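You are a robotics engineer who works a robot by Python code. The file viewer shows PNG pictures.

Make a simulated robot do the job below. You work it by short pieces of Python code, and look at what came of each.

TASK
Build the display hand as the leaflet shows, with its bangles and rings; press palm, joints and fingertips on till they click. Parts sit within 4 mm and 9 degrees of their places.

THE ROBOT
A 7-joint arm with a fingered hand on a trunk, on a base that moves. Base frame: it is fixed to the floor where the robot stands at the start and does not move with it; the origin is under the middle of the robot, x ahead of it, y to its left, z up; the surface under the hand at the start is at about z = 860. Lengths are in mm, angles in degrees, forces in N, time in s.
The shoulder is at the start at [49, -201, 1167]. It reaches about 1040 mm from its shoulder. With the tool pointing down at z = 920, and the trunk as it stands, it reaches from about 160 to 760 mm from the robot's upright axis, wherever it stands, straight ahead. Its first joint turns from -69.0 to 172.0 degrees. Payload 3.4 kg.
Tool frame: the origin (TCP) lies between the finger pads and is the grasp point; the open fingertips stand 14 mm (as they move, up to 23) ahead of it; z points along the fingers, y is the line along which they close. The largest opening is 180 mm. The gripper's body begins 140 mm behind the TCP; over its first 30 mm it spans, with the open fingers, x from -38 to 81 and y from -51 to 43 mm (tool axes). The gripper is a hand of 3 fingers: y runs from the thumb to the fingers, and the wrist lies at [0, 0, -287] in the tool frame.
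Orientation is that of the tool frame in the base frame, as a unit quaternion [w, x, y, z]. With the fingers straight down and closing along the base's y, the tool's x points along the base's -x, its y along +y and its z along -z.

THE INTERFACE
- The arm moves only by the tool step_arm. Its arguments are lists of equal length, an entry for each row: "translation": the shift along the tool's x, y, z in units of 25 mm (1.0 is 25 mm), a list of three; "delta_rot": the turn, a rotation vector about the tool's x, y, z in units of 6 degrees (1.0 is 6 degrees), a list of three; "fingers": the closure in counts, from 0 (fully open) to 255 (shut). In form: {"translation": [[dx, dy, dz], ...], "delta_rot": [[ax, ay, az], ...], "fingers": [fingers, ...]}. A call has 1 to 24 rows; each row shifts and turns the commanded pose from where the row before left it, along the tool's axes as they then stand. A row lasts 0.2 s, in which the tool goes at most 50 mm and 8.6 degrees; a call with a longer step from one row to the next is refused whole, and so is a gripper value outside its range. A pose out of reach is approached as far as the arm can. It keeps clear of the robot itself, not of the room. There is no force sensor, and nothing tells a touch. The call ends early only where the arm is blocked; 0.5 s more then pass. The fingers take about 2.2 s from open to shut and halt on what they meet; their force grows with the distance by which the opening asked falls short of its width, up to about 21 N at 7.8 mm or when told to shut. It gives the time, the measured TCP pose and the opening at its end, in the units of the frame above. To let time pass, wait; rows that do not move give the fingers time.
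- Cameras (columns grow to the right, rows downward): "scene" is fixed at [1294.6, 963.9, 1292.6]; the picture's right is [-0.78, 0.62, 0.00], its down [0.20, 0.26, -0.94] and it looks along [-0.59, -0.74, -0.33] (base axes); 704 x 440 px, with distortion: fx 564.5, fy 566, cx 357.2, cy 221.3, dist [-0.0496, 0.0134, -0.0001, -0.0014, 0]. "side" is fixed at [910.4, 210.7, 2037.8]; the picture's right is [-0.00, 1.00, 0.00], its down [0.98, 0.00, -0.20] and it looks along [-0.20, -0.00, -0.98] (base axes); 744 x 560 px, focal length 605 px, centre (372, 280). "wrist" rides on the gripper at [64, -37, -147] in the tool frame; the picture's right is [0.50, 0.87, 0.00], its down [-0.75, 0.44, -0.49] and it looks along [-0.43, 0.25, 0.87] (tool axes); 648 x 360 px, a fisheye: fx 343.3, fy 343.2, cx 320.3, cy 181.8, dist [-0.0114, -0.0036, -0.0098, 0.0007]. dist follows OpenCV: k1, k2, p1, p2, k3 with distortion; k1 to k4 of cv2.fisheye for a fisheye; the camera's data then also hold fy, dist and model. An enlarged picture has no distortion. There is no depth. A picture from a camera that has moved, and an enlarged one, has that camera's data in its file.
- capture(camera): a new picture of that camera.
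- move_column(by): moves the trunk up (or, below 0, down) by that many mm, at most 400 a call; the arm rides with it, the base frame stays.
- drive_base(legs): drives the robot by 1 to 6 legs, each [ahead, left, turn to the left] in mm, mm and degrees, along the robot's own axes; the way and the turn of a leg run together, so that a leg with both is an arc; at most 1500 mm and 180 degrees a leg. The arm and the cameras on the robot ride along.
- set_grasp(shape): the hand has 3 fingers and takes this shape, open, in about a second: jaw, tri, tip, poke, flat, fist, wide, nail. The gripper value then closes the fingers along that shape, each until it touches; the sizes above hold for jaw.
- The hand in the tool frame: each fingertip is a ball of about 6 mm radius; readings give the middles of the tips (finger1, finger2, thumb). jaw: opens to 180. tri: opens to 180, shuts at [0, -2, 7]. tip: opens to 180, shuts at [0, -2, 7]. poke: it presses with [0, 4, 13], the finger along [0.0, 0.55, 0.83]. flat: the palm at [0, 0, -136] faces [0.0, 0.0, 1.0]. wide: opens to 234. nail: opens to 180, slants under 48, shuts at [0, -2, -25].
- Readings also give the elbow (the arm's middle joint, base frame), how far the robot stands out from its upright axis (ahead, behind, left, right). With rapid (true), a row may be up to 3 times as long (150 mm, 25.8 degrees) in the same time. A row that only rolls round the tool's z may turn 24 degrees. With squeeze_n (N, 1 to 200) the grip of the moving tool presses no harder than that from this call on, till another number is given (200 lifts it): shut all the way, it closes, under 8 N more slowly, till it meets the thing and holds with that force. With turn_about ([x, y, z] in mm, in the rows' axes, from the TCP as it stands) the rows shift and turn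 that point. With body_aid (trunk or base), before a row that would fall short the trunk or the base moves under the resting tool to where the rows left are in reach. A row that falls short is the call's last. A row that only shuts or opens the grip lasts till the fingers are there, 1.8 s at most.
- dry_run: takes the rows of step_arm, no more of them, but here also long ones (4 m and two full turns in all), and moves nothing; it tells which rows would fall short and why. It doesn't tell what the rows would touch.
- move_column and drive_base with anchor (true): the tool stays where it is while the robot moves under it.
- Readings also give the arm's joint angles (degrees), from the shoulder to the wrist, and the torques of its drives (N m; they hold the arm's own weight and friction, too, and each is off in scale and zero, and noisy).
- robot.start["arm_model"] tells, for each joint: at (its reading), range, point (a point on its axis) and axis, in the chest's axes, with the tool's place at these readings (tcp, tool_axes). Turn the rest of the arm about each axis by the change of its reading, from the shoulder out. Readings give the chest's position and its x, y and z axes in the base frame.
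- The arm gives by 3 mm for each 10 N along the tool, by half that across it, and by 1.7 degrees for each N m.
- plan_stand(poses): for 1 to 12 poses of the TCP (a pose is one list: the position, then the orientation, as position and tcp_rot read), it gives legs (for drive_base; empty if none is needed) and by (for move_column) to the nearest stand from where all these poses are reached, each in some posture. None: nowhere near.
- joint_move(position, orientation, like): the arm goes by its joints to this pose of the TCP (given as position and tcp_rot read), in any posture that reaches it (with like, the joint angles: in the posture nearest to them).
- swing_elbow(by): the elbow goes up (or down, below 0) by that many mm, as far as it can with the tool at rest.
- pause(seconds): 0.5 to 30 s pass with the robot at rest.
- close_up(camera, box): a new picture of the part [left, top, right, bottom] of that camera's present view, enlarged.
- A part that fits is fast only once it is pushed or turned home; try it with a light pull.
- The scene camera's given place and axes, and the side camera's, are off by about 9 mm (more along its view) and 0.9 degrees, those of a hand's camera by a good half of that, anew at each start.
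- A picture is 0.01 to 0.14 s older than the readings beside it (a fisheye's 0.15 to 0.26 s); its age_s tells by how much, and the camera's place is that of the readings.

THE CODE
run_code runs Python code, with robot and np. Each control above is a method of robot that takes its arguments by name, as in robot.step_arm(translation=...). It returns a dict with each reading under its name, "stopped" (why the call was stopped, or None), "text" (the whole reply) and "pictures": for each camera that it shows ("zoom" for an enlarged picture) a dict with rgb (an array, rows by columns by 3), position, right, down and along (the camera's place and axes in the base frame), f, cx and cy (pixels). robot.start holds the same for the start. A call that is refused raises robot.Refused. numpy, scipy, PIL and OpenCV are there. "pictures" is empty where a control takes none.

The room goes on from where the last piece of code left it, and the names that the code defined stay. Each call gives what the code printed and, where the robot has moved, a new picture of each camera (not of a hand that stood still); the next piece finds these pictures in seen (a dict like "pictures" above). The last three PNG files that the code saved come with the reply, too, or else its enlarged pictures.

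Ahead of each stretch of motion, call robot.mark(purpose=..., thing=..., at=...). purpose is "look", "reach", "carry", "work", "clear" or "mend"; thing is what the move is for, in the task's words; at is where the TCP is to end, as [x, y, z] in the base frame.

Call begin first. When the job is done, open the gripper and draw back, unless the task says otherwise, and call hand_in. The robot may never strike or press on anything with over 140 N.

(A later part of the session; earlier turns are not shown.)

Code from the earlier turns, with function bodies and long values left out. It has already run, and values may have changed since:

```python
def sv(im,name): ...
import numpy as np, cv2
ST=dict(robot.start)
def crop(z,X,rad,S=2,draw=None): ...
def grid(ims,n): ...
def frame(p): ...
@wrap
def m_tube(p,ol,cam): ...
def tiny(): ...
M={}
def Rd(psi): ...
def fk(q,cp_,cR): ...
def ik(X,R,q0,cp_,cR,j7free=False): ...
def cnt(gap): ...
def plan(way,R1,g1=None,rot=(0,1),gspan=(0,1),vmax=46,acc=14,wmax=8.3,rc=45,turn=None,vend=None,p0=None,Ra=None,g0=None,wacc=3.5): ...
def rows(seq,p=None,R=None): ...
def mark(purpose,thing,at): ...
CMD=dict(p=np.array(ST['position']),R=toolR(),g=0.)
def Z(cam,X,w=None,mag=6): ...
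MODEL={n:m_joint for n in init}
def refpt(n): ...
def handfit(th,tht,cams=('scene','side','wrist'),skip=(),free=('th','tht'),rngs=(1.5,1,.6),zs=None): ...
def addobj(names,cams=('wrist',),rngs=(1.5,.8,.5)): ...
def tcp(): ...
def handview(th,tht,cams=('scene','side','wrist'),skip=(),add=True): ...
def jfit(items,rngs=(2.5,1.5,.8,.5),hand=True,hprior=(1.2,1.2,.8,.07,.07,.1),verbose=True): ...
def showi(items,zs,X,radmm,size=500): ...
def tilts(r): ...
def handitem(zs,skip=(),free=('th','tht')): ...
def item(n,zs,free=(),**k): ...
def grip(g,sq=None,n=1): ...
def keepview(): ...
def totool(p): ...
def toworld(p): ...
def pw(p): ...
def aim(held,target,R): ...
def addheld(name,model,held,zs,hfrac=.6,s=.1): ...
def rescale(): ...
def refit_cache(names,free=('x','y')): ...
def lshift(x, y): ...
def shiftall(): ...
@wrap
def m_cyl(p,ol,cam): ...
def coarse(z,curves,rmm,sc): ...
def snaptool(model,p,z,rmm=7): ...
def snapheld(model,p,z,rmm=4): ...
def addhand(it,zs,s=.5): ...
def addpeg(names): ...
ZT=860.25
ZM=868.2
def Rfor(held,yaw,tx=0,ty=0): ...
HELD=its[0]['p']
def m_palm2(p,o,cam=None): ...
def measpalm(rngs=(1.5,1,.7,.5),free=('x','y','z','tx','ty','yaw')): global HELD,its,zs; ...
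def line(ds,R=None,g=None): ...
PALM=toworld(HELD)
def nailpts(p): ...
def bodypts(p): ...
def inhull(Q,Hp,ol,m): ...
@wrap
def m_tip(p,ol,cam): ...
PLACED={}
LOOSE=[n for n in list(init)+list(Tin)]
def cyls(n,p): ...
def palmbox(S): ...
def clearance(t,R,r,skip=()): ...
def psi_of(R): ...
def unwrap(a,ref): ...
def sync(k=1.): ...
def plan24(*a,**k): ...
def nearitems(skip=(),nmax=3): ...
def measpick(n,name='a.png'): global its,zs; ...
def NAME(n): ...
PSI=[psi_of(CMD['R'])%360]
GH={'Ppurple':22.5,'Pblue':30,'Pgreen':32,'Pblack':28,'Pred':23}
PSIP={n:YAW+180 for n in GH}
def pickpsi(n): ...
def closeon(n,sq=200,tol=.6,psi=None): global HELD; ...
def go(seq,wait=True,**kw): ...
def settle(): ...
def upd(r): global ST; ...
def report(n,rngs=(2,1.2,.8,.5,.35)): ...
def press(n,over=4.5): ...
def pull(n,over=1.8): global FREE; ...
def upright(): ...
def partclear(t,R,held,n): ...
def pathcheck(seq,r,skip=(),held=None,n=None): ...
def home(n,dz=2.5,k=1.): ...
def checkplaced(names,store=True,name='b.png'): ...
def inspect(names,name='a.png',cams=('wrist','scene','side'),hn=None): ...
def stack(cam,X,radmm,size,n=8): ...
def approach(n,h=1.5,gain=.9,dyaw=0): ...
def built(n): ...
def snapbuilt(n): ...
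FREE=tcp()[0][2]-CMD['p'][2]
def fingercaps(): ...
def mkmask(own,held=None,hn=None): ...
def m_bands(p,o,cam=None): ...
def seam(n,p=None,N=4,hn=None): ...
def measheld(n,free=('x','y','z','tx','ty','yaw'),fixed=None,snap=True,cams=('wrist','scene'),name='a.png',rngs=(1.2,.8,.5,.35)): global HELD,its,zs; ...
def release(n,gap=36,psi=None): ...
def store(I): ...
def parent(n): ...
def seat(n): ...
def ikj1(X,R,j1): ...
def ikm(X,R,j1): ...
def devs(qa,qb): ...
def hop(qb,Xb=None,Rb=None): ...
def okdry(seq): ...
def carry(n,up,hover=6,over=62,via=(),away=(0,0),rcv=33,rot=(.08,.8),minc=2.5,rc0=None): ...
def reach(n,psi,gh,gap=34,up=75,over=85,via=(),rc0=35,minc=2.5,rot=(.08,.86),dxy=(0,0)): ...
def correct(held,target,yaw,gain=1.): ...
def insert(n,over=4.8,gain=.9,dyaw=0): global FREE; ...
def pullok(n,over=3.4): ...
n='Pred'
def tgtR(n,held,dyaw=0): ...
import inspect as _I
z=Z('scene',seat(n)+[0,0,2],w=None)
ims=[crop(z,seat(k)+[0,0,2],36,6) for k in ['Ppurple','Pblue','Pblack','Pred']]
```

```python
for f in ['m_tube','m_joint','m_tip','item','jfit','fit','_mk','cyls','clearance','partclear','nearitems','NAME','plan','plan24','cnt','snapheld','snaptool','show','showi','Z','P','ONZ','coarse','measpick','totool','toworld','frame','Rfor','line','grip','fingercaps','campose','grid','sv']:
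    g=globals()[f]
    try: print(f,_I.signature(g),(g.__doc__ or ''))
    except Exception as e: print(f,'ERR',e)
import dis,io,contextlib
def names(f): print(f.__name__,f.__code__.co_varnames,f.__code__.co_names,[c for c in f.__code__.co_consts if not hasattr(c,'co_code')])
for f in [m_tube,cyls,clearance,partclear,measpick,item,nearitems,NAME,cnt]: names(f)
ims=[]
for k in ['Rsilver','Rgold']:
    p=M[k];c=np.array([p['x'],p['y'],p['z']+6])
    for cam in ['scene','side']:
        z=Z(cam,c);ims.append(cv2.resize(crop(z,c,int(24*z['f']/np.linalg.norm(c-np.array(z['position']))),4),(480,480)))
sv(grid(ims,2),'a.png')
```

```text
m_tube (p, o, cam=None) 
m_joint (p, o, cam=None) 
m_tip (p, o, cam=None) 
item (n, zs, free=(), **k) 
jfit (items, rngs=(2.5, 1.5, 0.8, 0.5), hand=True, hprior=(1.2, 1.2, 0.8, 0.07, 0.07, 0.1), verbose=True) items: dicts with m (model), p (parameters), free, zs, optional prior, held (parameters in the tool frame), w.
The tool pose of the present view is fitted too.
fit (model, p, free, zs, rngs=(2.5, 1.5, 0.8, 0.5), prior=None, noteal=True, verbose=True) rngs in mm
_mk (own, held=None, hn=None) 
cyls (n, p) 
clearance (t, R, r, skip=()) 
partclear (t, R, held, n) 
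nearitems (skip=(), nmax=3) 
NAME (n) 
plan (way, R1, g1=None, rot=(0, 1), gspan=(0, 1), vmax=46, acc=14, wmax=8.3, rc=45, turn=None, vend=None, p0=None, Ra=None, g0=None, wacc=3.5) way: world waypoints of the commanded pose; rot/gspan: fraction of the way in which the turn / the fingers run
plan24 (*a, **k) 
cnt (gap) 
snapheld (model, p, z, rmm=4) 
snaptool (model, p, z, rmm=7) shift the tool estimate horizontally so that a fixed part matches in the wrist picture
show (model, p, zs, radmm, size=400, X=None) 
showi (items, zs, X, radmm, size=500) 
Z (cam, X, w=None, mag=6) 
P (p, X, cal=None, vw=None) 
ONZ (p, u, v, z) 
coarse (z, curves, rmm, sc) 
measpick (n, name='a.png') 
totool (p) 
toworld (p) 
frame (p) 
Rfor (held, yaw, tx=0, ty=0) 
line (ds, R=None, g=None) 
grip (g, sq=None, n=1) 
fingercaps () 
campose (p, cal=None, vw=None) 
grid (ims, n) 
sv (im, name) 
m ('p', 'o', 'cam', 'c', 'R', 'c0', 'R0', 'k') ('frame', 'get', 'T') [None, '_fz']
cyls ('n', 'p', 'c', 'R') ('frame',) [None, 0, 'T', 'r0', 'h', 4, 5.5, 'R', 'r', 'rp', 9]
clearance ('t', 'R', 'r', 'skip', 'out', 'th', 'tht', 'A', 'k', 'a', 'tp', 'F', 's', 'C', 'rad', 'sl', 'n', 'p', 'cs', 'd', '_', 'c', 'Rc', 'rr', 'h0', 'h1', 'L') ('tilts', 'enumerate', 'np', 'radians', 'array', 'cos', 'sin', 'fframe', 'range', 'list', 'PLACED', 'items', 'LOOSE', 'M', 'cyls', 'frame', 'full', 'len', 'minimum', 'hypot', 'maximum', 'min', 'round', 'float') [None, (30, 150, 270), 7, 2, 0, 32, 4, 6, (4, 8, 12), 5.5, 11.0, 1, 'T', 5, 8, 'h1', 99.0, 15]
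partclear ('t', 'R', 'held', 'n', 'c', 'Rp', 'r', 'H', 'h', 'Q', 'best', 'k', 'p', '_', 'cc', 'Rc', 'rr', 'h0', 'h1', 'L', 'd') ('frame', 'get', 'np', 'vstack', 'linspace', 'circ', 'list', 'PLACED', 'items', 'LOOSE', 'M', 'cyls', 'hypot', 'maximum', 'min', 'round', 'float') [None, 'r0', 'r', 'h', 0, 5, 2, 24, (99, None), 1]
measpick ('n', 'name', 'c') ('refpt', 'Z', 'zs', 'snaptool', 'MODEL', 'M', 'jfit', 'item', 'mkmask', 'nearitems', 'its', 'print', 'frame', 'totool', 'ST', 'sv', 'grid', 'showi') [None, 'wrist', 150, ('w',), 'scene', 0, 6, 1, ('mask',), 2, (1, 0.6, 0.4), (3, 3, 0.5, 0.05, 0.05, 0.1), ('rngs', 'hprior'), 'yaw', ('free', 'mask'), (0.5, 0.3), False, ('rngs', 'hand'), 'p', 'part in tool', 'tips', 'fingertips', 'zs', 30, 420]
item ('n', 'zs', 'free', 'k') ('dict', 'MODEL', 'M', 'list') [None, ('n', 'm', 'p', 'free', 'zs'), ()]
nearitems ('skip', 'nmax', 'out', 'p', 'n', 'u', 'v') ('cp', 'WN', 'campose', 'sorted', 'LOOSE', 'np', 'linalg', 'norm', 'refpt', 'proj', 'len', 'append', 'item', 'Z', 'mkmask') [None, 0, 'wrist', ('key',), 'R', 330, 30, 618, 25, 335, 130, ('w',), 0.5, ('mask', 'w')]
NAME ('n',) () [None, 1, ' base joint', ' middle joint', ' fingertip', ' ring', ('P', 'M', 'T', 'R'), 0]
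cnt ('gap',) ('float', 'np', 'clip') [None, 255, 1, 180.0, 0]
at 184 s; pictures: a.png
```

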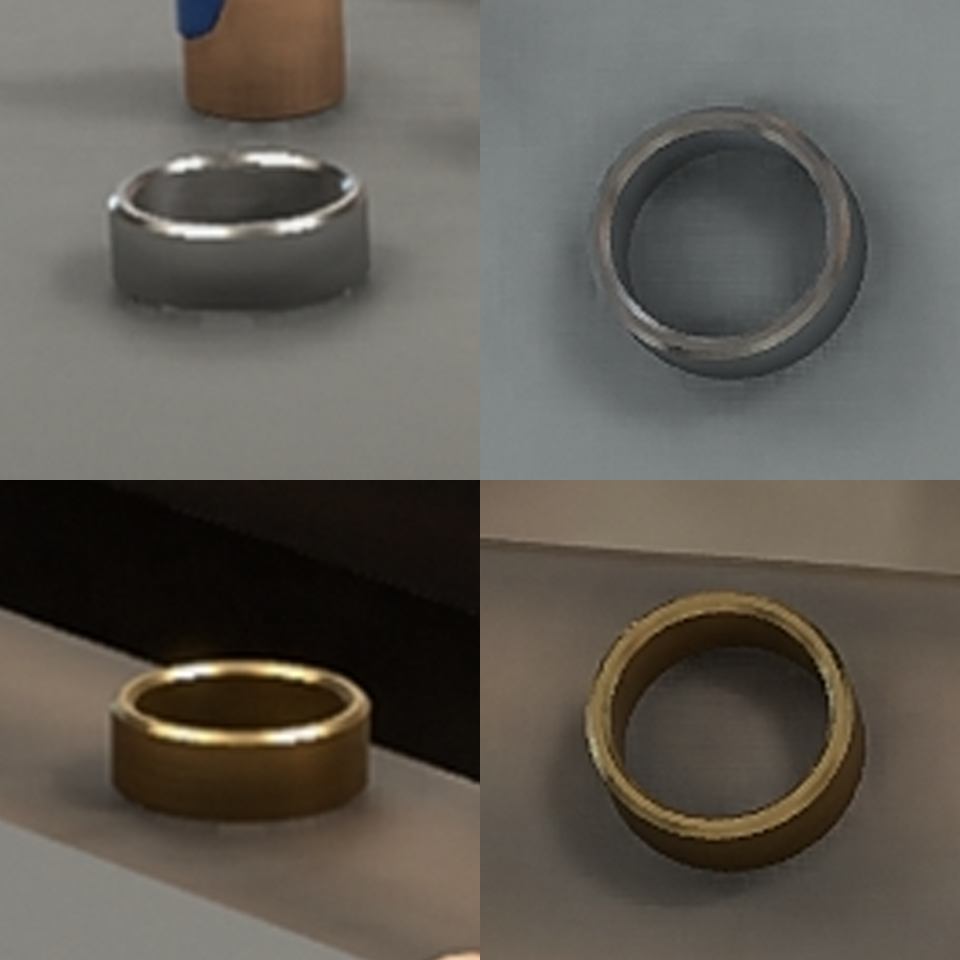

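```python
ims=[]
for k,z0 in [('Rsilver',ZM),('Rgold',ZT)]:
    M[k].update(z=z0,h=9.,r=13.,ri=10.7,e=.6);p=M[k];c=np.array([p['x'],p['y'],p['z']+5])
    zz=[Z(cam,c) for cam in ['scene','side']]
    I=jfit([dict(n=k,m=MODEL[k],p=p,free=['x','y'],zs=zz)],rngs=(2.5,1.5,1),hand=False)
    I=jfit([dict(n=k,m=MODEL[k],p=I[0]['p'],free=['x','y','r','ri','h'],zs=zz)],rngs=(1,.7,.5),hand=False)
    M[k]=I[0]['p'];ims+=showi(I,zz,c,22,480);print(k,M[k])
sv(grid(ims,2),'a.png')
print({k:(round(p['r0'],2),round(p['r1'],2),round(p['h'],2),pw(p)) for k,p in PLACED.items()})
```

```text
Rsilver {'x': 601.38, 'y': -72.77} ['sc 47/114 0.35', 'si 71/114 0.18']
  Rsilver {'x': 601.58, 'y': -72.54, 'r': 12.62, 'ri': 10.43, 'h': 8.88} ['sc 72/114 0.21', 'si 93/114 0.10']
Rsilver {'x': 601.5782251913835, 'y': -72.54170176866891, 'z': 868.2, 'r': 12.624284916175428, 'ri': 10.427063246110919, 'h': 8.879012544107988, 'e': 0.6}
  Rgold {'x': 374.36, 'y': -12.89} ['sc 46/114 0.36', 'si 59/114 0.29']
  Rgold {'x': 373.97, 'y': -12.99, 'r': 12.78, 'ri': 11.0, 'h': 8.7} ['sc 59/114 0.21', 'si 98/114 0.08']
Rgold {'x': 373.97385764783564, 'y': -12.988959196590388, 'z': 860.25, 'r': 12.78115631775588, 'ri': 11.00335174782796, 'h': 8.700325472867123, 'e': 0.6}
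{'Ppurple': (9.9, 9.47, 28.3, array([ 554.03,  241.8 , 1015.08,   -0.63,   -0.52,   86.66])), 'Pblue': (9.9, 9.47, 38.14, array([ 529.86,  243.67, 1015.29,    0.69,    0.91,   85.81])), 'Pgreen': (9.9, 9.47, 40.71, array([ 505.95,  245.44, 1014.93,    0.24,    1.08,   86.99])), 'Pblack': (9.9, 9.47, 35.37, array([ 481.93,  247.15, 1015.32,   -1.25,    0.82,   85.98]))}
at 184 s; pictures: a.png
```

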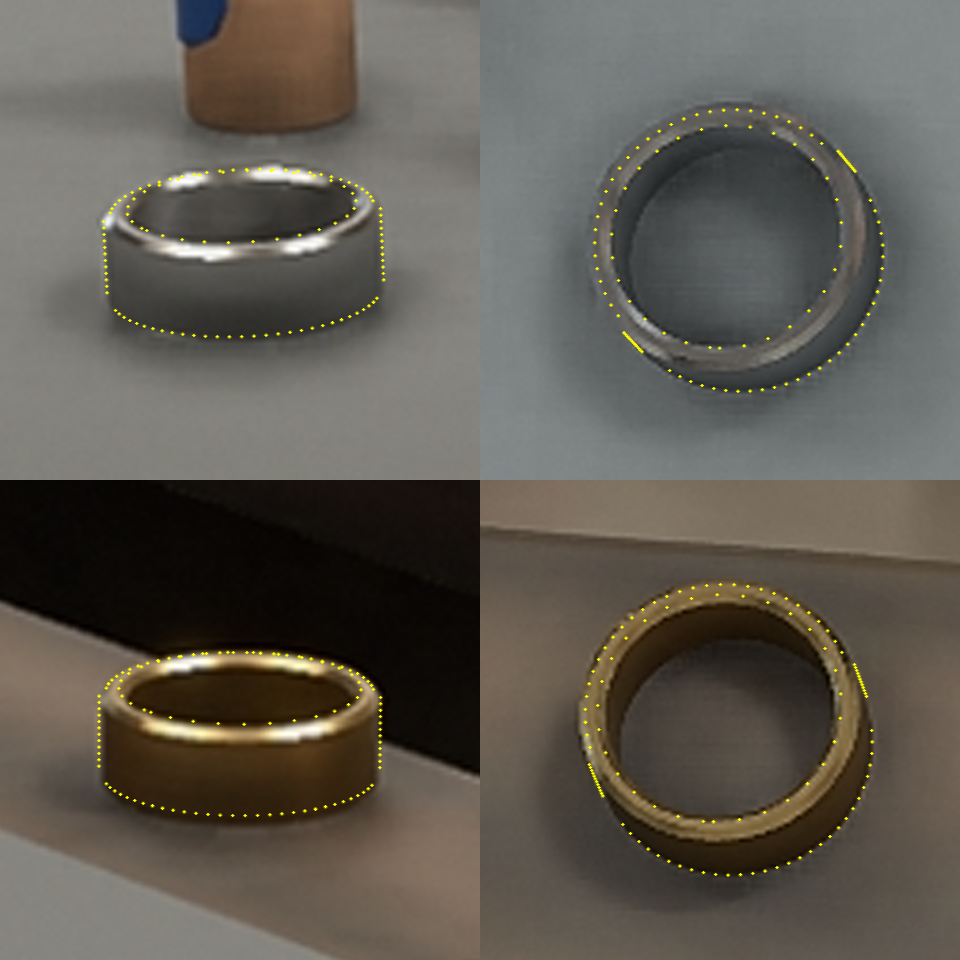

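```python
for k in ['Rsilver','Rgold']:
    M[k].update(r=12.85,ri=10.55,h=9.0,tx=0,ty=0,yaw=0);GH[k]=6.9
    if k not in LOOSE: LOOSE.append(k)
print(LOOSE,GH)
release(n,gap=36)
n='Rsilver';PSIP[n]=266
reach(n,250,GH[n]+1.0,gap=42,up=80,over=85,dxy=(0,1.5))
measpick(n)
```

```text
['Mpurple', 'Mblack', 'Mblue', 'Mgreen', 'Tblue', 'Tblack', 'Tred', 'Tpurple', 'Rsilver', 'Rgold'] {'Ppurple': 22.5, 'Pblue': 30, 'Pgreen': 32, 'Pblack': 28, 'Pred': 23, 'Rsilver': 6.9, 'Rgold': 6.9}
t 185.8 pos [ 454.25  248.34 1004.04] err [ 0.28 -0.17  0.62] [0.28 0.2  0.18] gap 35.1 q [ 128   21 -106  113  -62   76  -90] tq [19.39, -0.94, 7.29]
rows 17
path clearance {'Pblack': (-5.4, -9.2), 'Pred': (6.2, 7.9), 'Pgreen': (9.8, 0.0), 'Mblack': (13.4, 7.1), 'Rsilver': (6.7, 8.5)} (99, None)
Traceback (most recent call last):
  File "code93", line 7, in <module>
    reach(n,250,GH[n]+1.0,gap=42,up=80,over=85,dxy=(0,1.5))
    ~~~~~^^^^^^^^^^^^^^^^^^^^^^^^^^^^^^^^^^^^^^^^^^^^^^^^^^
  File "code81", line 16, in reach
    a,b=pathcheck(seq,None);assert min([v[0] for v in a.values()]+[9])>minc;okdry(seq)
                                   ^^^^^^^^^^^^^^^^^^^^^^^^^^^^^^^^^^^^^^^^
AssertionError
at 186 s; pictures: scene, wrist, side
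```

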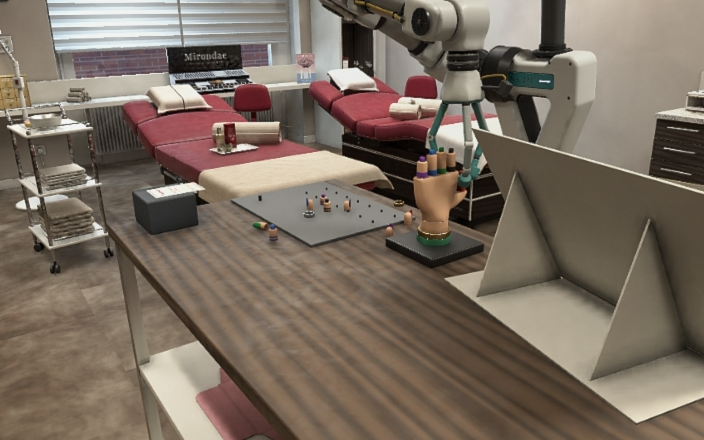

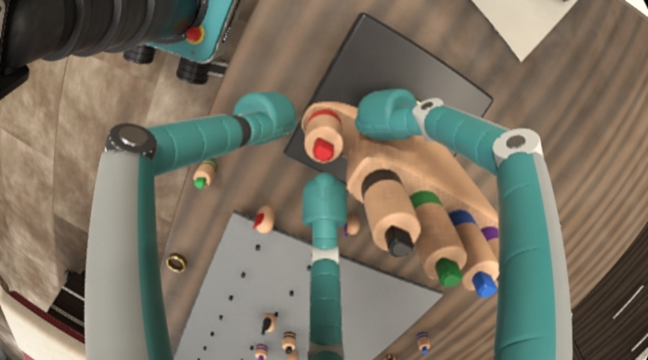

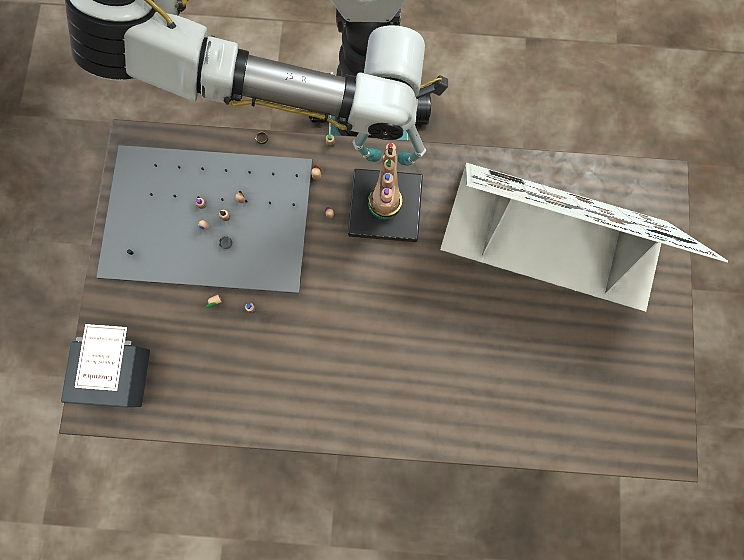

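```python
reach(n,250,GH[n]+1.0,gap=42,up=112,over=85,dxy=(0,1.5))
measpick(n)
```

```text
rows 18
path clearance {'Pblack': (8.6, 6.5), 'Pred': (6.2, 7.9), 'Mblack': (13.4, 7.1), 'Rsilver': (6.7, 8.5)} (99, None)
t 190.2 pos [601.59 -72.04 883.87] err [ 0.01 -1.    0.77] [0.12 0.03 0.07] gap 41.2 q [ 121   59 -120  103  -80   79 -121] tq [18.12, -6.58, 8.44]
snap [-0.25  1.28  0.  ]
tool [601.29 -71.19 884.  ] -cmd [-0.29 -0.14  0.9 ] [0.12 0.03 0.09] -read [-0.3   0.86  0.13  0.    0.    0.03]
  Rsilver {} ['wr 101/114 0.16']
  Mblack {} ['wr 39/139 0.06']
  Tblack {} ['wr 42/79 0.12']
  Rsilver {'yaw': 11.88} ['wr 106/114 0.13']
part in tool [-1.21  0.75 15.8 ] tips [[24.8, 14.0, 7.0], [-22.9, 12.8, 7.4], [-0.2, -27.2, 7.8]]
at 190 s; pictures: scene, wrist, side, a.png
```

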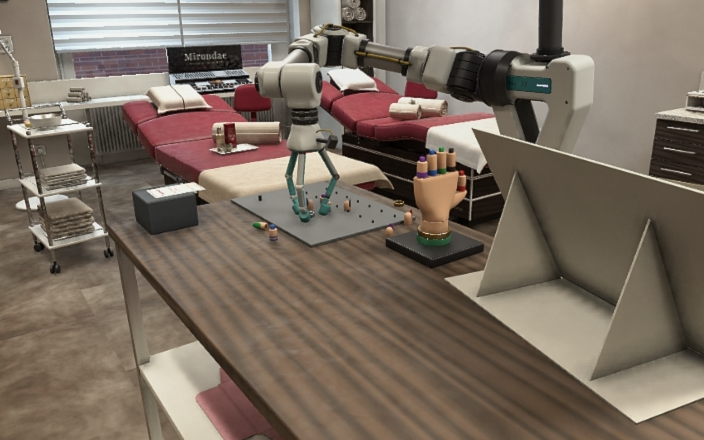

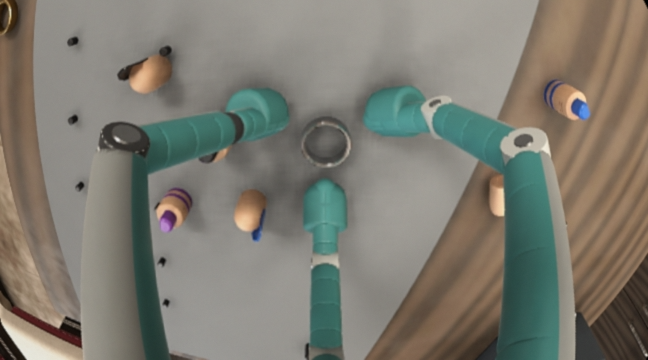

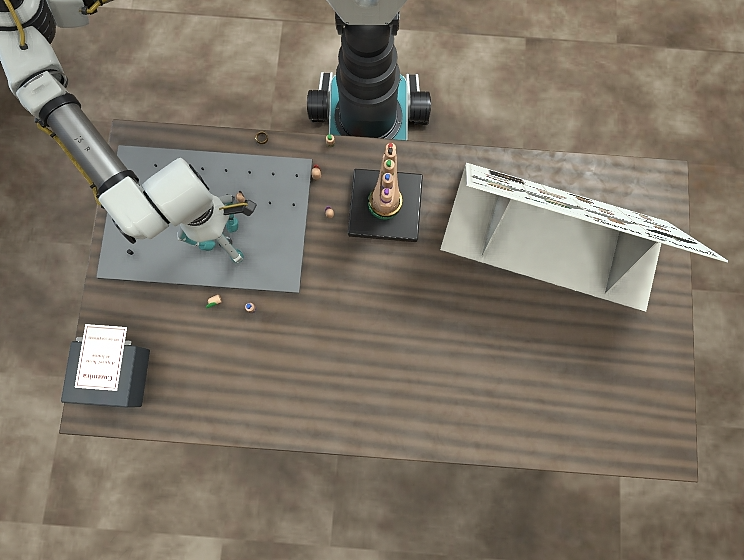

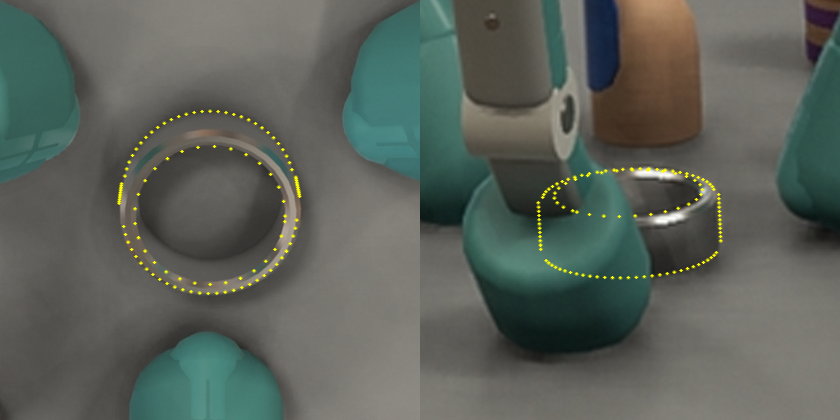

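```python
M[n]['yaw']=0
closeon(n,sq=9)
w=measheld(n,free=('x','y','z'),fixed=lambda zs:nearitems([n],2))
```

```text
shift [ 0.24 -1.15 -1.9 ]
t 192.2 pos [601.32 -72.15 881.62] err [-0.5   0.04  0.42] [ 0.19  0.09 -0.01] gap 28.3 q [ 121   59 -121  103  -80   79 -121] tq [18.13, -6.61, 8.26]
[[15.2, 8.3, 6.4], [-13.6, 6.5, 6.3], [0.0, -17.7, 6.3]]
snapheld [ 0.06 -0.96  0.  ]
tool-cmd [-0.09  0.27  0.26] tool-read [ 0.42  0.23 -0.16] in hand [ 0.65 -1.31 13.46  0.    0.    0.  ] -0.25 
held [600.7  -70.82 868.    -0.     0.     0.01]
at 192 s; pictures: scene, wrist, side, a.png
```

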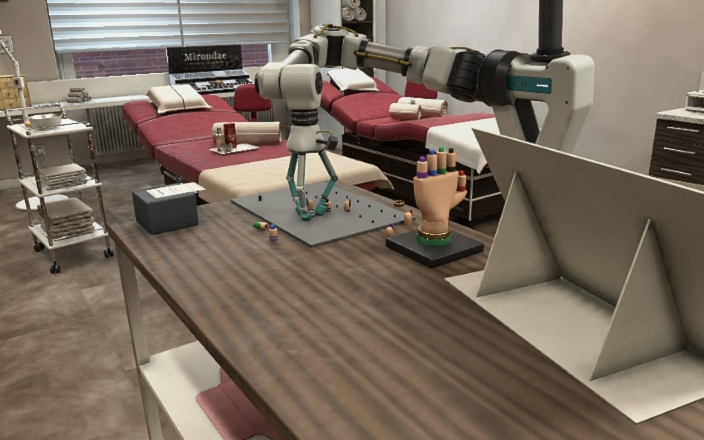

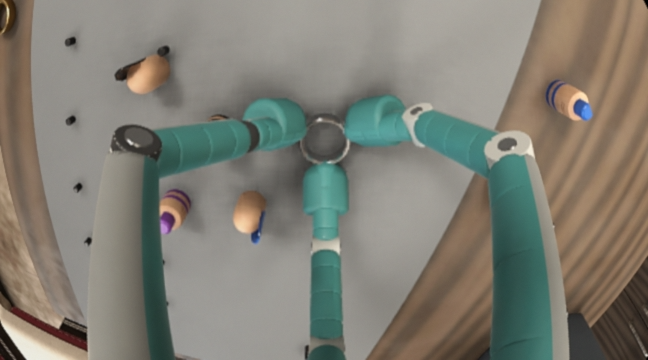

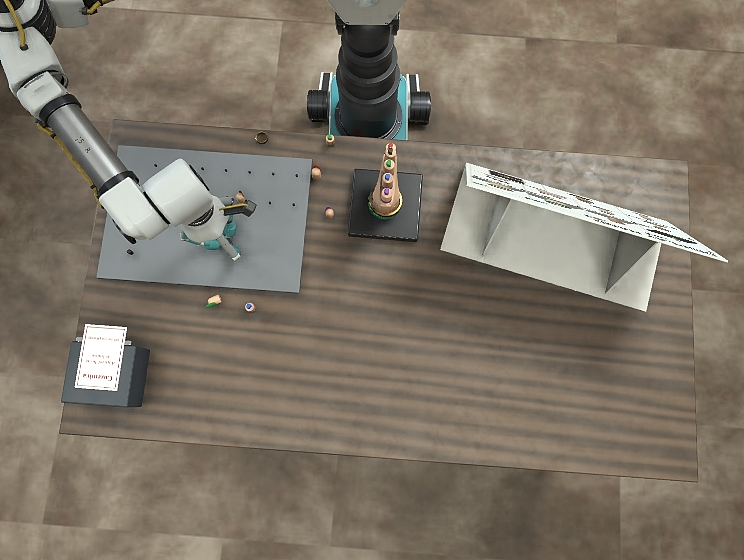

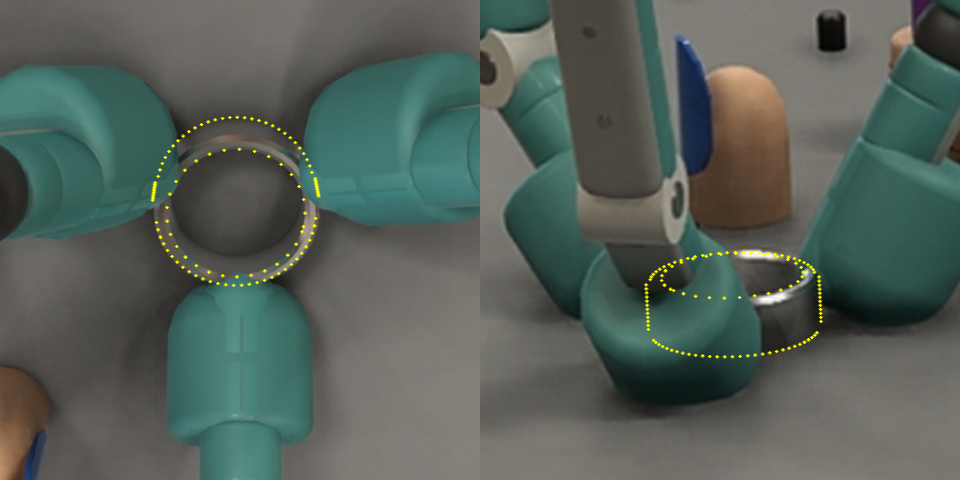

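```python
RF={'Rsilver':'Pblack','Rgold':'Ppurple'}
def axispt(n,s):
    c,R=frame(PLACED[RF[n]]);return c+R[:,2]*s
def reportR(n,free=('x','y','z')):
    snapbuilt(n);w=measheld(n,free=free,fixed=built(n),rngs=(2,1.2,.8,.5,.35));s=w['z']-PLACED[RF[n]]['z']
    print('off axis',frame(w)[0]-axispt(n,s),'height',round(s,2),ST['fingertips']);return w
def carryR(n,up,s,over=55,via=(),away=(0,0),rcv=33,rot=(.08,.8),minc=2.5):
    yaw=toworld(HELD)['yaw']+PSIP[n]-PSI[0];q=PLACED[RF[n]]
    R=Rfor(HELD,yaw);X=aim(HELD,axispt(n,s)+[away[0],away[1],0],R);psi=unwrap(psi_of(R),PSIP[n]);W=[CMD['p']+[0,0,up]]
    seq=plan24(W+list(via)+[X+[0,0,over],X],R,rot=rot,rc=[up*.6]+[60]*len(via)+[rcv],vend=6,turn=psi-PSI[0]);print('rows',len(seq),'psi',round(psi))
    a,b=pathcheck(seq,HELD['r']+5,[n],HELD,n);assert min([v[0] for v in a.values()]+[b[0]])>minc;okdry(seq)
    mark('carry',NAME(n),X);go(seq);PSI[0]=psi;return reportR(n)
w=carryR(n,90,45,via=[np.array([520,130,1090.])])
```

```text
rows 17 psi 266
path clearance {'Mblack': (18.2, 11.8), 'Pgreen': (9.3, 6.0), 'Pblack': (7.6, 9.0)} (4.8, 'Pgreen')
t 196.6 pos [ 484.18  247.11 1074.07] err [ 0.32 -0.25  0.3 ] [ 0.14  0.07 -0.06] gap 28.0 q [ 133   21 -104  104  -56   83  -99] tq [19.11, -1.04, 6.98]
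snap [-1.57  1.3   0.  ]
snapheld [ 0.36 -0.45  0.  ]
tool-cmd [-1.4   1.19 -0.02] tool-read [-1.72  1.44 -0.32] in hand [ 1.13 -1.92 12.67  0.    0.    0.  ] 0.57 
held [ 480.58  249.87 1061.1     0.12    0.05   15.99]
off axis [-2.    1.71  0.02] height 45.77 [[15.2, 8.3, 6.4], [-12.6, 6.7, 6.4], [0.0, -17.7, 6.3]]
at 197 s; pictures: scene, wrist, side, a.png
```

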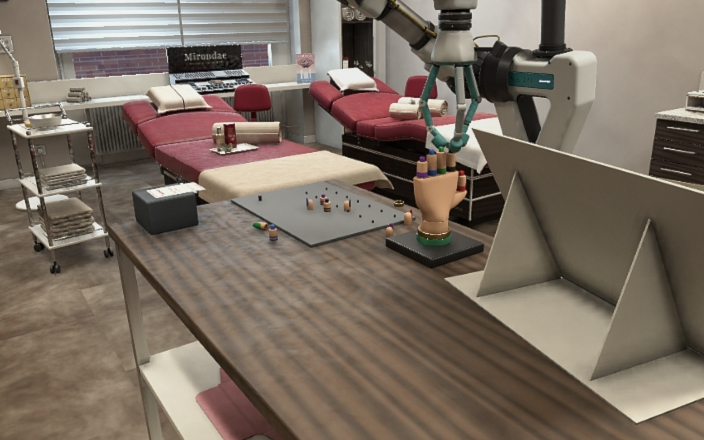

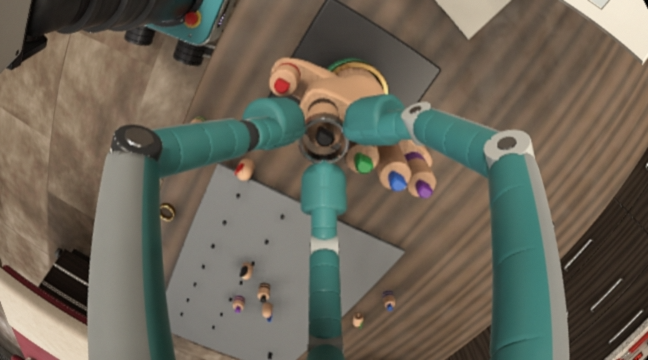

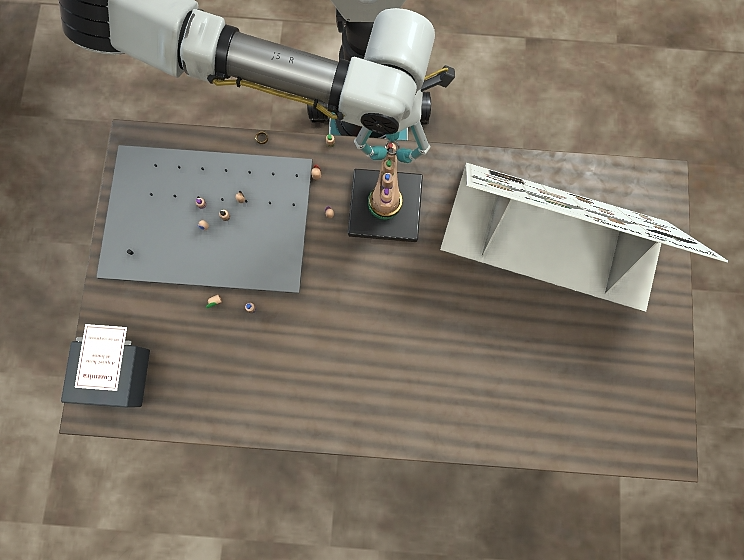

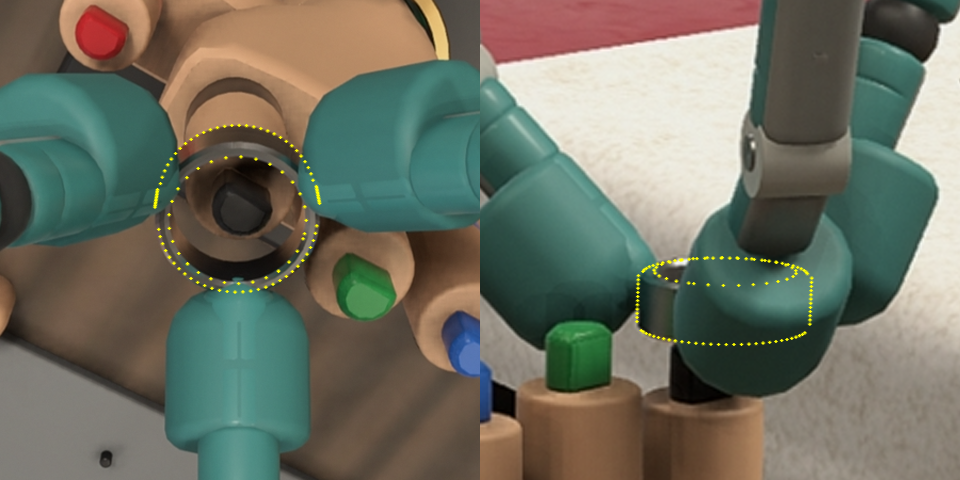

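```python
c=frame(w)[0]+[0,0,3];z=Z('wrist',c,w=110)
out=[]
for fr,z0 in [(['x','y'],13.46),(['x','y','z'],13.2)]:
    h=dict(HELD,z=z0,ws=0)
    I=jfit([dict(n='held',m=MODEL[n],p=h,free=fr,zs=[z],held=True,mask=mkmask(n))],rngs=(1,.6,.4,.3),hand=False);print(pw(I[0]['p']),frame(toworld(I[0]['p']))[0]-axispt(n,45.5))
    out+=showi(I+[dict(n='Pblack',m=MODEL['Pblack'],p=PLACED['Pblack'],zs=[z])],[z],c,20,640)
sv(grid(out,2),'a.png')
```

```text
held {'x': 0.85, 'y': -1.77} ['wr 64/114 0.06']
[ 0.85 -1.77 13.46  0.    0.    0.  ] [-1.87  1.44 -0.51]
  held {'x': 0.47, 'y': -1.52, 'z': 14.75} ['wr 63/114 0.05']
[ 0.47 -1.52 14.75  0.    0.    0.  ] [-1.65  1.04 -1.8 ]
at 197 s; pictures: a.png
```

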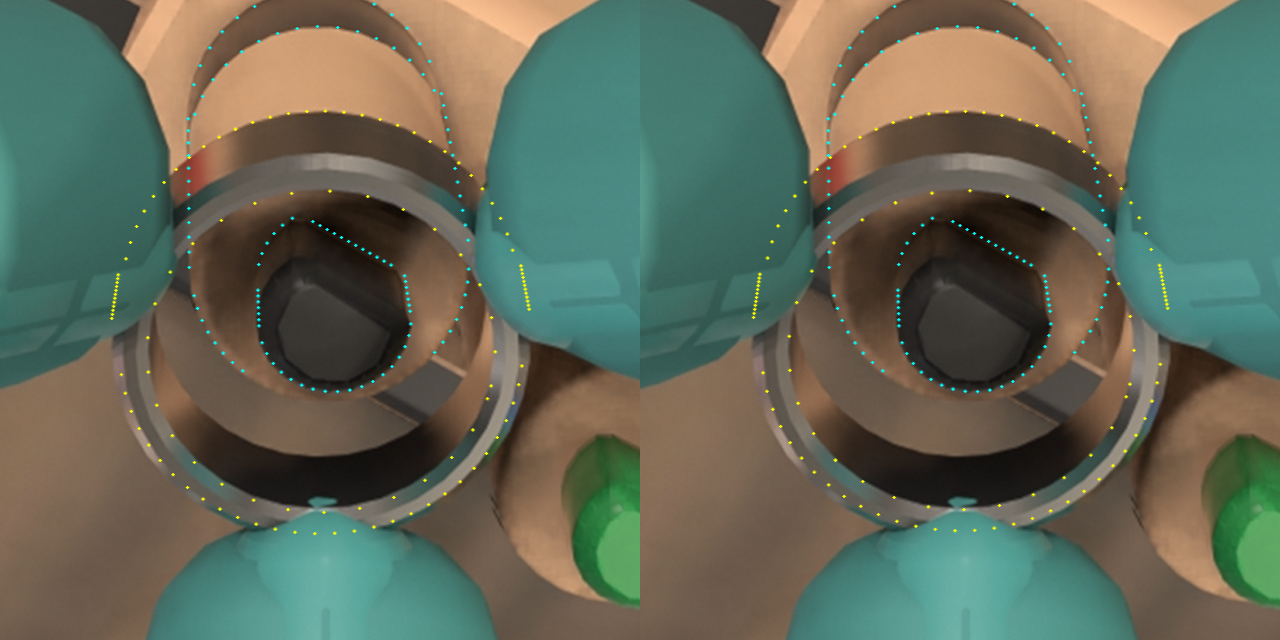

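```python
HELD.update(x=.85,y=-1.77,z=13.46,ws=0,r=13.0,ri=10.65)
def thread(n,send=.6,gain=.9):
    global FREE
    FREE=tcp()[0][2]-CMD['p'][2]
    q=PLACED[RF[n]];w=toworld(HELD);s0=q['h']+3.5;t,Rn=tcp();R=CMD['R'];g=CMD['g']
    R=Rfor(HELD,w['yaw'],q['tx']*.6,q['ty']*.6)@Rn.T@CMD['R'];Rt=R@CMD['R'].T@Rn
    e=axispt(n,s0)-frame(w)[0];e[2]=0
    def X(s): return CMD['p']+aim(HELD,axispt(n,s),Rt)-t-(1-gain)*e
    seq=plan([X(s0)],R,acc=3.5);ss=[s0-1.5,s0-4,s0-7.5];ss+=list(np.linspace(ss[-1],send+3,int(np.ceil((ss[-1]-send-3)/7))+1)[1:])+[send]
    seq+=[(X(s),R,g) for s in ss];print(len(seq),clearance(t+seq[-1][0]-CMD['p'],R,HELD['r']+4.5,[n]))
    mark('carry',NAME(n),seq[-1][0]);go(seq);return reportR(n,('x','y'))
w=thread(n)
```

```text
11 {'Pgreen': (4.2, 2.0), 'Pblack': (0.0, 1.8), 'Pred': (10.0, 3.3)}
t 199.7 pos [ 485.21  245.27 1028.87] err [ 0.19 -0.03 -0.52] [ 0.17 -0.04 -0.07] gap 26.6 q [ 130   20 -107  107  -59   79  -98] tq [19.62, -0.1, 7.14]
snap [-1.24  1.15  0.  ]
snapheld [-0.28 -2.15  0.02]
tool-cmd [-1.1   0.98 -0.98] tool-read [-1.29  1.01 -0.46] in hand [ 0.74 -3.76 13.48  0.    0.    0.  ] -0.02 
held [ 480.09  247.15 1014.95   -0.74    0.38   15.97]
off axis [-1.83  0.   -0.  ] height -0.37 [[15.2, 8.3, 6.4], [-12.6, 6.7, 6.4], [0.0, -17.7, 6.3]]
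at 200 s; pictures: scene, wrist, side, a.png
```

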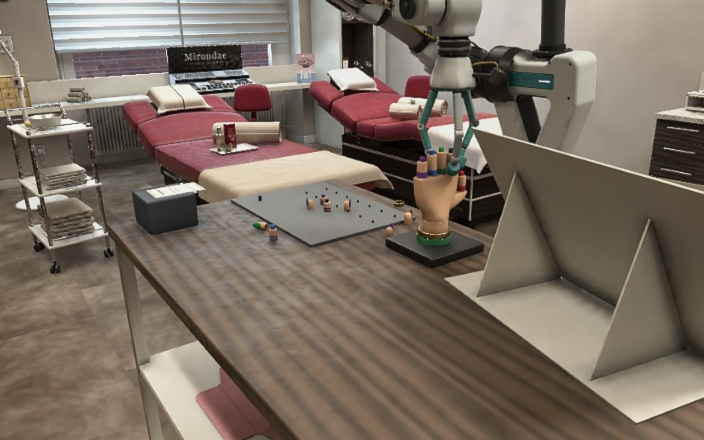

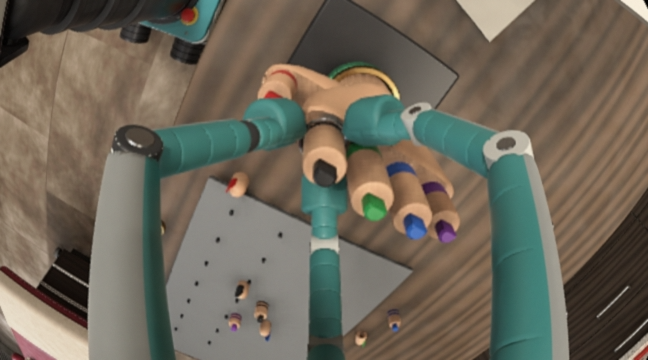

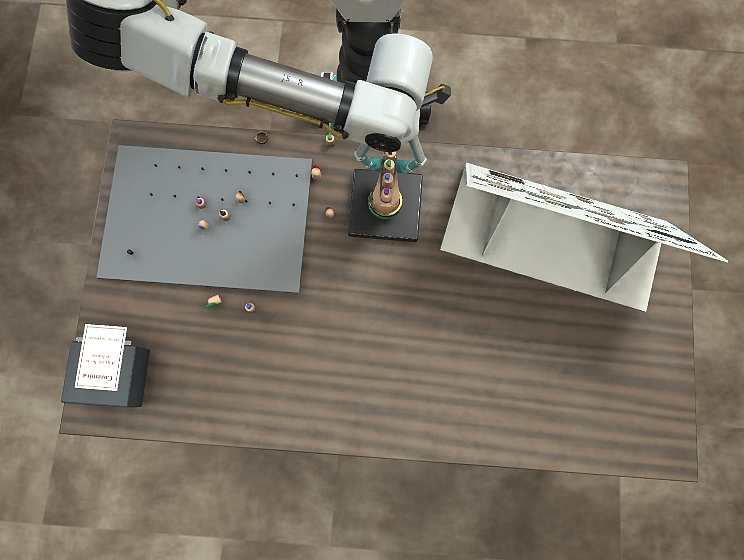

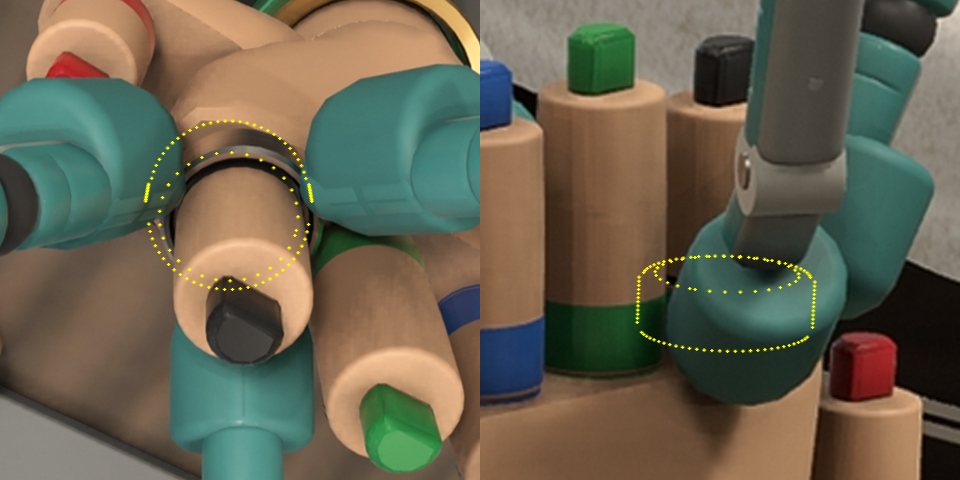

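```python
p=M['Rgold'];X=np.array([p['x'],p['y'],p['z']+15]);
for psi in [266,236,206]:
    seq=plan24([CMD['p']+[0,0,80],X+[20,20,85],X],Rd(psi),cnt(42),rot=(.08,.86),rc=[35,49],vend=6,turn=psi-PSI[0])
    print(psi,len(seq),robot.dry_run(**rows(seq))['text'])
print([ (j['range']) for j in robot.start['arm_model']['joints']] if 'joints' in robot.start['arm_model'] else robot.start['arm_model'])
```

```text
266 15 every row is in reach
fingertips at the last pose, as now bent (base frame): [[383.0, 2.0, 870.0], [380.0, -26.0, 870.0], [356.0, -12.0, 870.0]]
236 16 every row is in reach
fingertips at the last pose, as now bent (base frame): [[389.0, -5.0, 870.0], [373.0, -28.0, 870.0], [359.0, -3.0, 870.0]]
206 17 every row is in reach
fingertips at the last pose, as now bent (base frame): [[391.0, -13.0, 870.0], [366.0, -25.0, 870.0], [366.0, 3.0, 870.0]]
{'at': [113.6, 17.39, -73.61, 89.34, -71.91, 111.19, 167.85], 'range': [[-66.0, 170.0], [-23.0, 147.0], [-147.0, 147.0], [2.0, 144.0], [-164.0, 164.0], [-115.0, 115.0], [-172.0, 172.0]], 'point': [[15.6, -123.2, 0.6], [15.6, -198.1, 0.8], [116.4, -232.5, 45.3], [356.3, -283.4, 161.2], [402.3, -189.5, 216.2], [376.1, 44.9, 300.4], [381.7, 44.7, 245.7]], 'axis': [[-0.0002, -1.0, 0.0025], [0.4037, -0.0023, -0.9149], [0.873, -0.2981, 0.3859], [-0.4645, -0.2671, 0.8443], [0.1586, 0.9129, 0.3761], [-0.9724, 0.2104, -0.1006], [0.1021, -0.0039, -0.9948]], 'slides': [False, False, False, False, False, False, False], 'tcp': [405.4, 43.8, 14.7], 'tool_axes': [[-0.9948, 0.0, -0.1021], [0.0004, 1.0, -0.0039], [0.1021, -0.0039, -0.9948]]}
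at 200 s; pictures: scene, wrist, side
```

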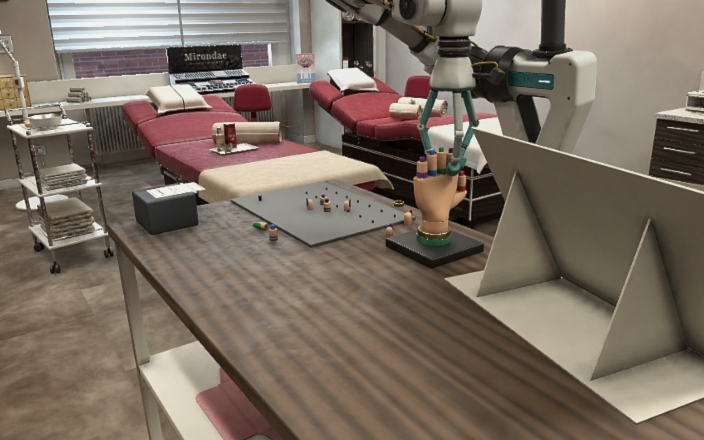

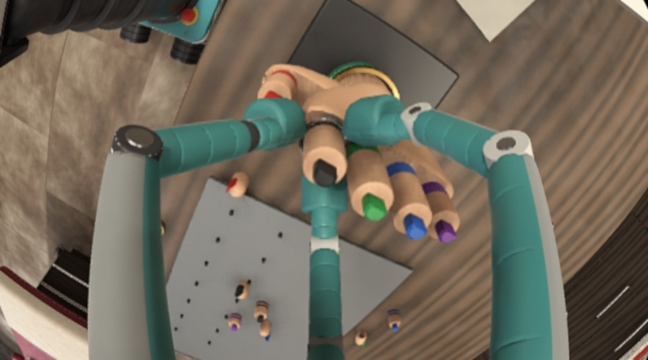

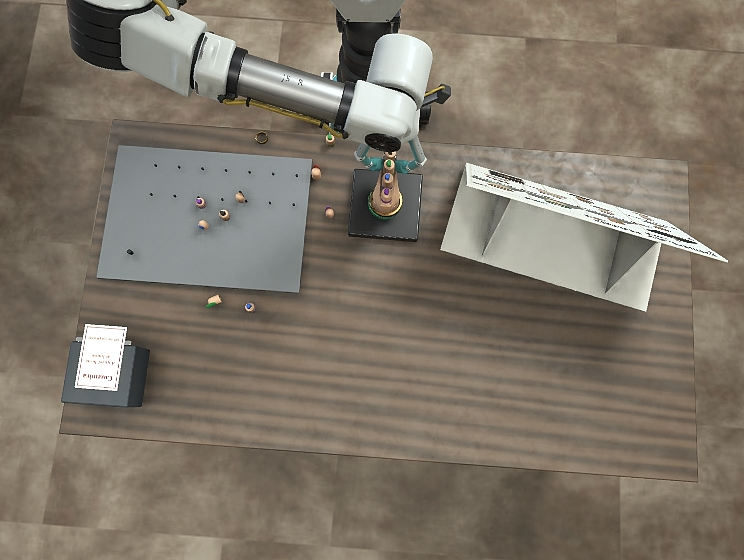

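```python
print(ST.keys()); 
def chest():
    c=ST['chest'];return c
print(ST['chest'] if 'chest' in ST else [k for k in ST])
```

```text
dict_keys(['stopped', 'text', 't', 'position', 'tcp_rot', 'finger_gap', 'shape', 'fingertips', 'joint angles', 'joint torques', 'elbow', 'trunk travel left (down, up)', 'robot x, y, heading', 'stands out', 'chest position', 'chest axes', 'pictures'])
['stopped', 'text', 't', 'position', 'tcp_rot', 'finger_gap', 'shape', 'fingertips', 'joint angles', 'joint torques', 'elbow', 'trunk travel left (down, up)', 'robot x, y, heading', 'stands out', 'chest position', 'chest axes', 'pictures']
at 200 s; pictures: none, as the robot has not moved
```

```python
def joints(seq):
    cp_=np.array(ST['chest position']);cR=np.array(ST['chest axes']).T;q=np.array(ST['joint angles'],float)
    print('model',fk(q,cp_,cR)[0],ST['position'])
    for s in seq:
        q,e=ik(s[0],s[1],q,cp_,cR);print(np.round(s[0]),np.round(q),round(e,1))
seq=plan24([CMD['p']+[0,0,80],X+[0,0,85],X],Rd(206),cnt(42),rot=(.08,.86),rc=[35,49],vend=6,turn=206-PSI[0]);joints(seq)
```

```text
model [ 482.24  248.39 1030.98] [485.5, 244.7, 1028.3]
[ 485.  245. 1037.] [123.  22. -98. 105. -64.  87. -95.] 0.0
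[ 485.  245. 1059.] [126.  22. -98. 104. -62.  88. -96.] 0.0
[ 485.  245. 1073.] [127.  22. -98. 103. -60.  89. -96.] 0.0
[ 482.  237. 1097.] [129.  23. -97. 103. -58.  90. -93.] 0.0
[ 466.  201. 1084.] [129.  29. -97. 109. -59.  90. -84.] 0.0
[ 450.  165. 1063.] [127.  35. -97. 116. -61.  90. -76.] 0.0
[ 435.  128. 1042.] [125.  42. -96. 123. -64.  90. -68.] 0.0
[ 419.   92. 1021.] [123.  49. -96. 128. -66.  91. -61.] 0.0
[ 404.   56. 1000.] [120.  56. -95. 133. -69.  92. -56.] 0.0
[390.  24. 981.] [117.  64. -94. 137. -72.  93. -52.] 0.0
[380.   0. 959.] [113.  70. -93. 140. -76.  94. -50.] 0.0
[376.  -9. 941.] [109.  72. -92. 141. -79.  94. -47.] 0.0
[374. -12. 924.] [105.  74. -92. 142. -82.  93. -48.] 0.0
[374. -13. 904.] [101.  74. -92. 143. -86.  91. -48.] 0.0
[374. -13. 888.] [ 98.  74. -91. 143. -88.  90. -48.] 0.0
[374. -13. 879.] [ 97.  74. -91. 143. -90.  90. -48.] 0.0
[374. -13. 875.] [ 96.  74. -91. 143. -91.  89. -48.] 0.0
at 200 s; pictures: none, as the robot has not moved
```

```python
def releaseR(n,gap=38):
    q=PLACED[RF[n]];PLACED[n]=dict(x=q['x'],y=q['y'],z=1014.4,tx=0,ty=0,yaw=0,r=13.,ri=10.65,h=9.,e=.6)
    t=tcp()[0];d=np.array([q['x']-t[0],q['y']-t[1],0])*.8;X=CMD['p'];R=CMD['R']
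    mark('clear',NAME(n),X+[0,0,60]);go([(X,R,cnt(28)),(X+d*.4,R,cnt(32)),(X+d+[0,0,1],R,cnt(gap))],wait=False)
releaseR(n)
n='Rgold';PSIP[n]=206;M[n].update(r=13.,ri=10.65)
reach(n,206,GH[n]+.5,gap=42,up=88,over=85,dxy=(0,0.5))
measpick(n)
```

```text
t 201.1 pos [ 483.42  246.87 1030.5 ] err [-0.    0.87  0.11] [ 0.25 -0.15 -0.09] gap 37.3 q [ 130   20 -106  107  -59   80  -98] tq [19.68, -0.62, 7.21]
rows 17
path clearance {'Pgreen': (7.1, 6.4), 'Pblack': (7.8, 9.5), 'Pred': (12.4, 8.6), 'Rsilver': (5.4, 7.1), 'Rgold': (7.6, 9.4)} (99, None)
t 205.5 pos [372.45 -12.65 874.77] err [-1.52 -0.16  0.12] [-0.16  0.08  0.1 ] gap 43.0 q [ 125   70 -122  143  -88   80  -46] tq [11.14, -7.9, 4.79]
snap [ 0. -0.  0.]
tool [372.82 -12.83 874.73] -cmd [-1.16 -0.34  0.08] [-0.16  0.08  0.15] -read [ 0.37 -0.18 -0.03  0.    0.    0.04]
  Rgold {} ['wr 83/114 0.11']
  Tblack {} ['wr 29/110 0.22']
  Mpurple {} ['wr 25/119 0.24']
  Rgold {'yaw': -0.45} ['wr 80/114 0.10']
part in tool [ 1.01  0.62 14.48] tips [[22.9, 13.9, 6.9], [-22.7, 14.2, 7.5], [-0.1, -27.0, 6.7]]
at 205 s; pictures: scene, wrist, side, a.png
```

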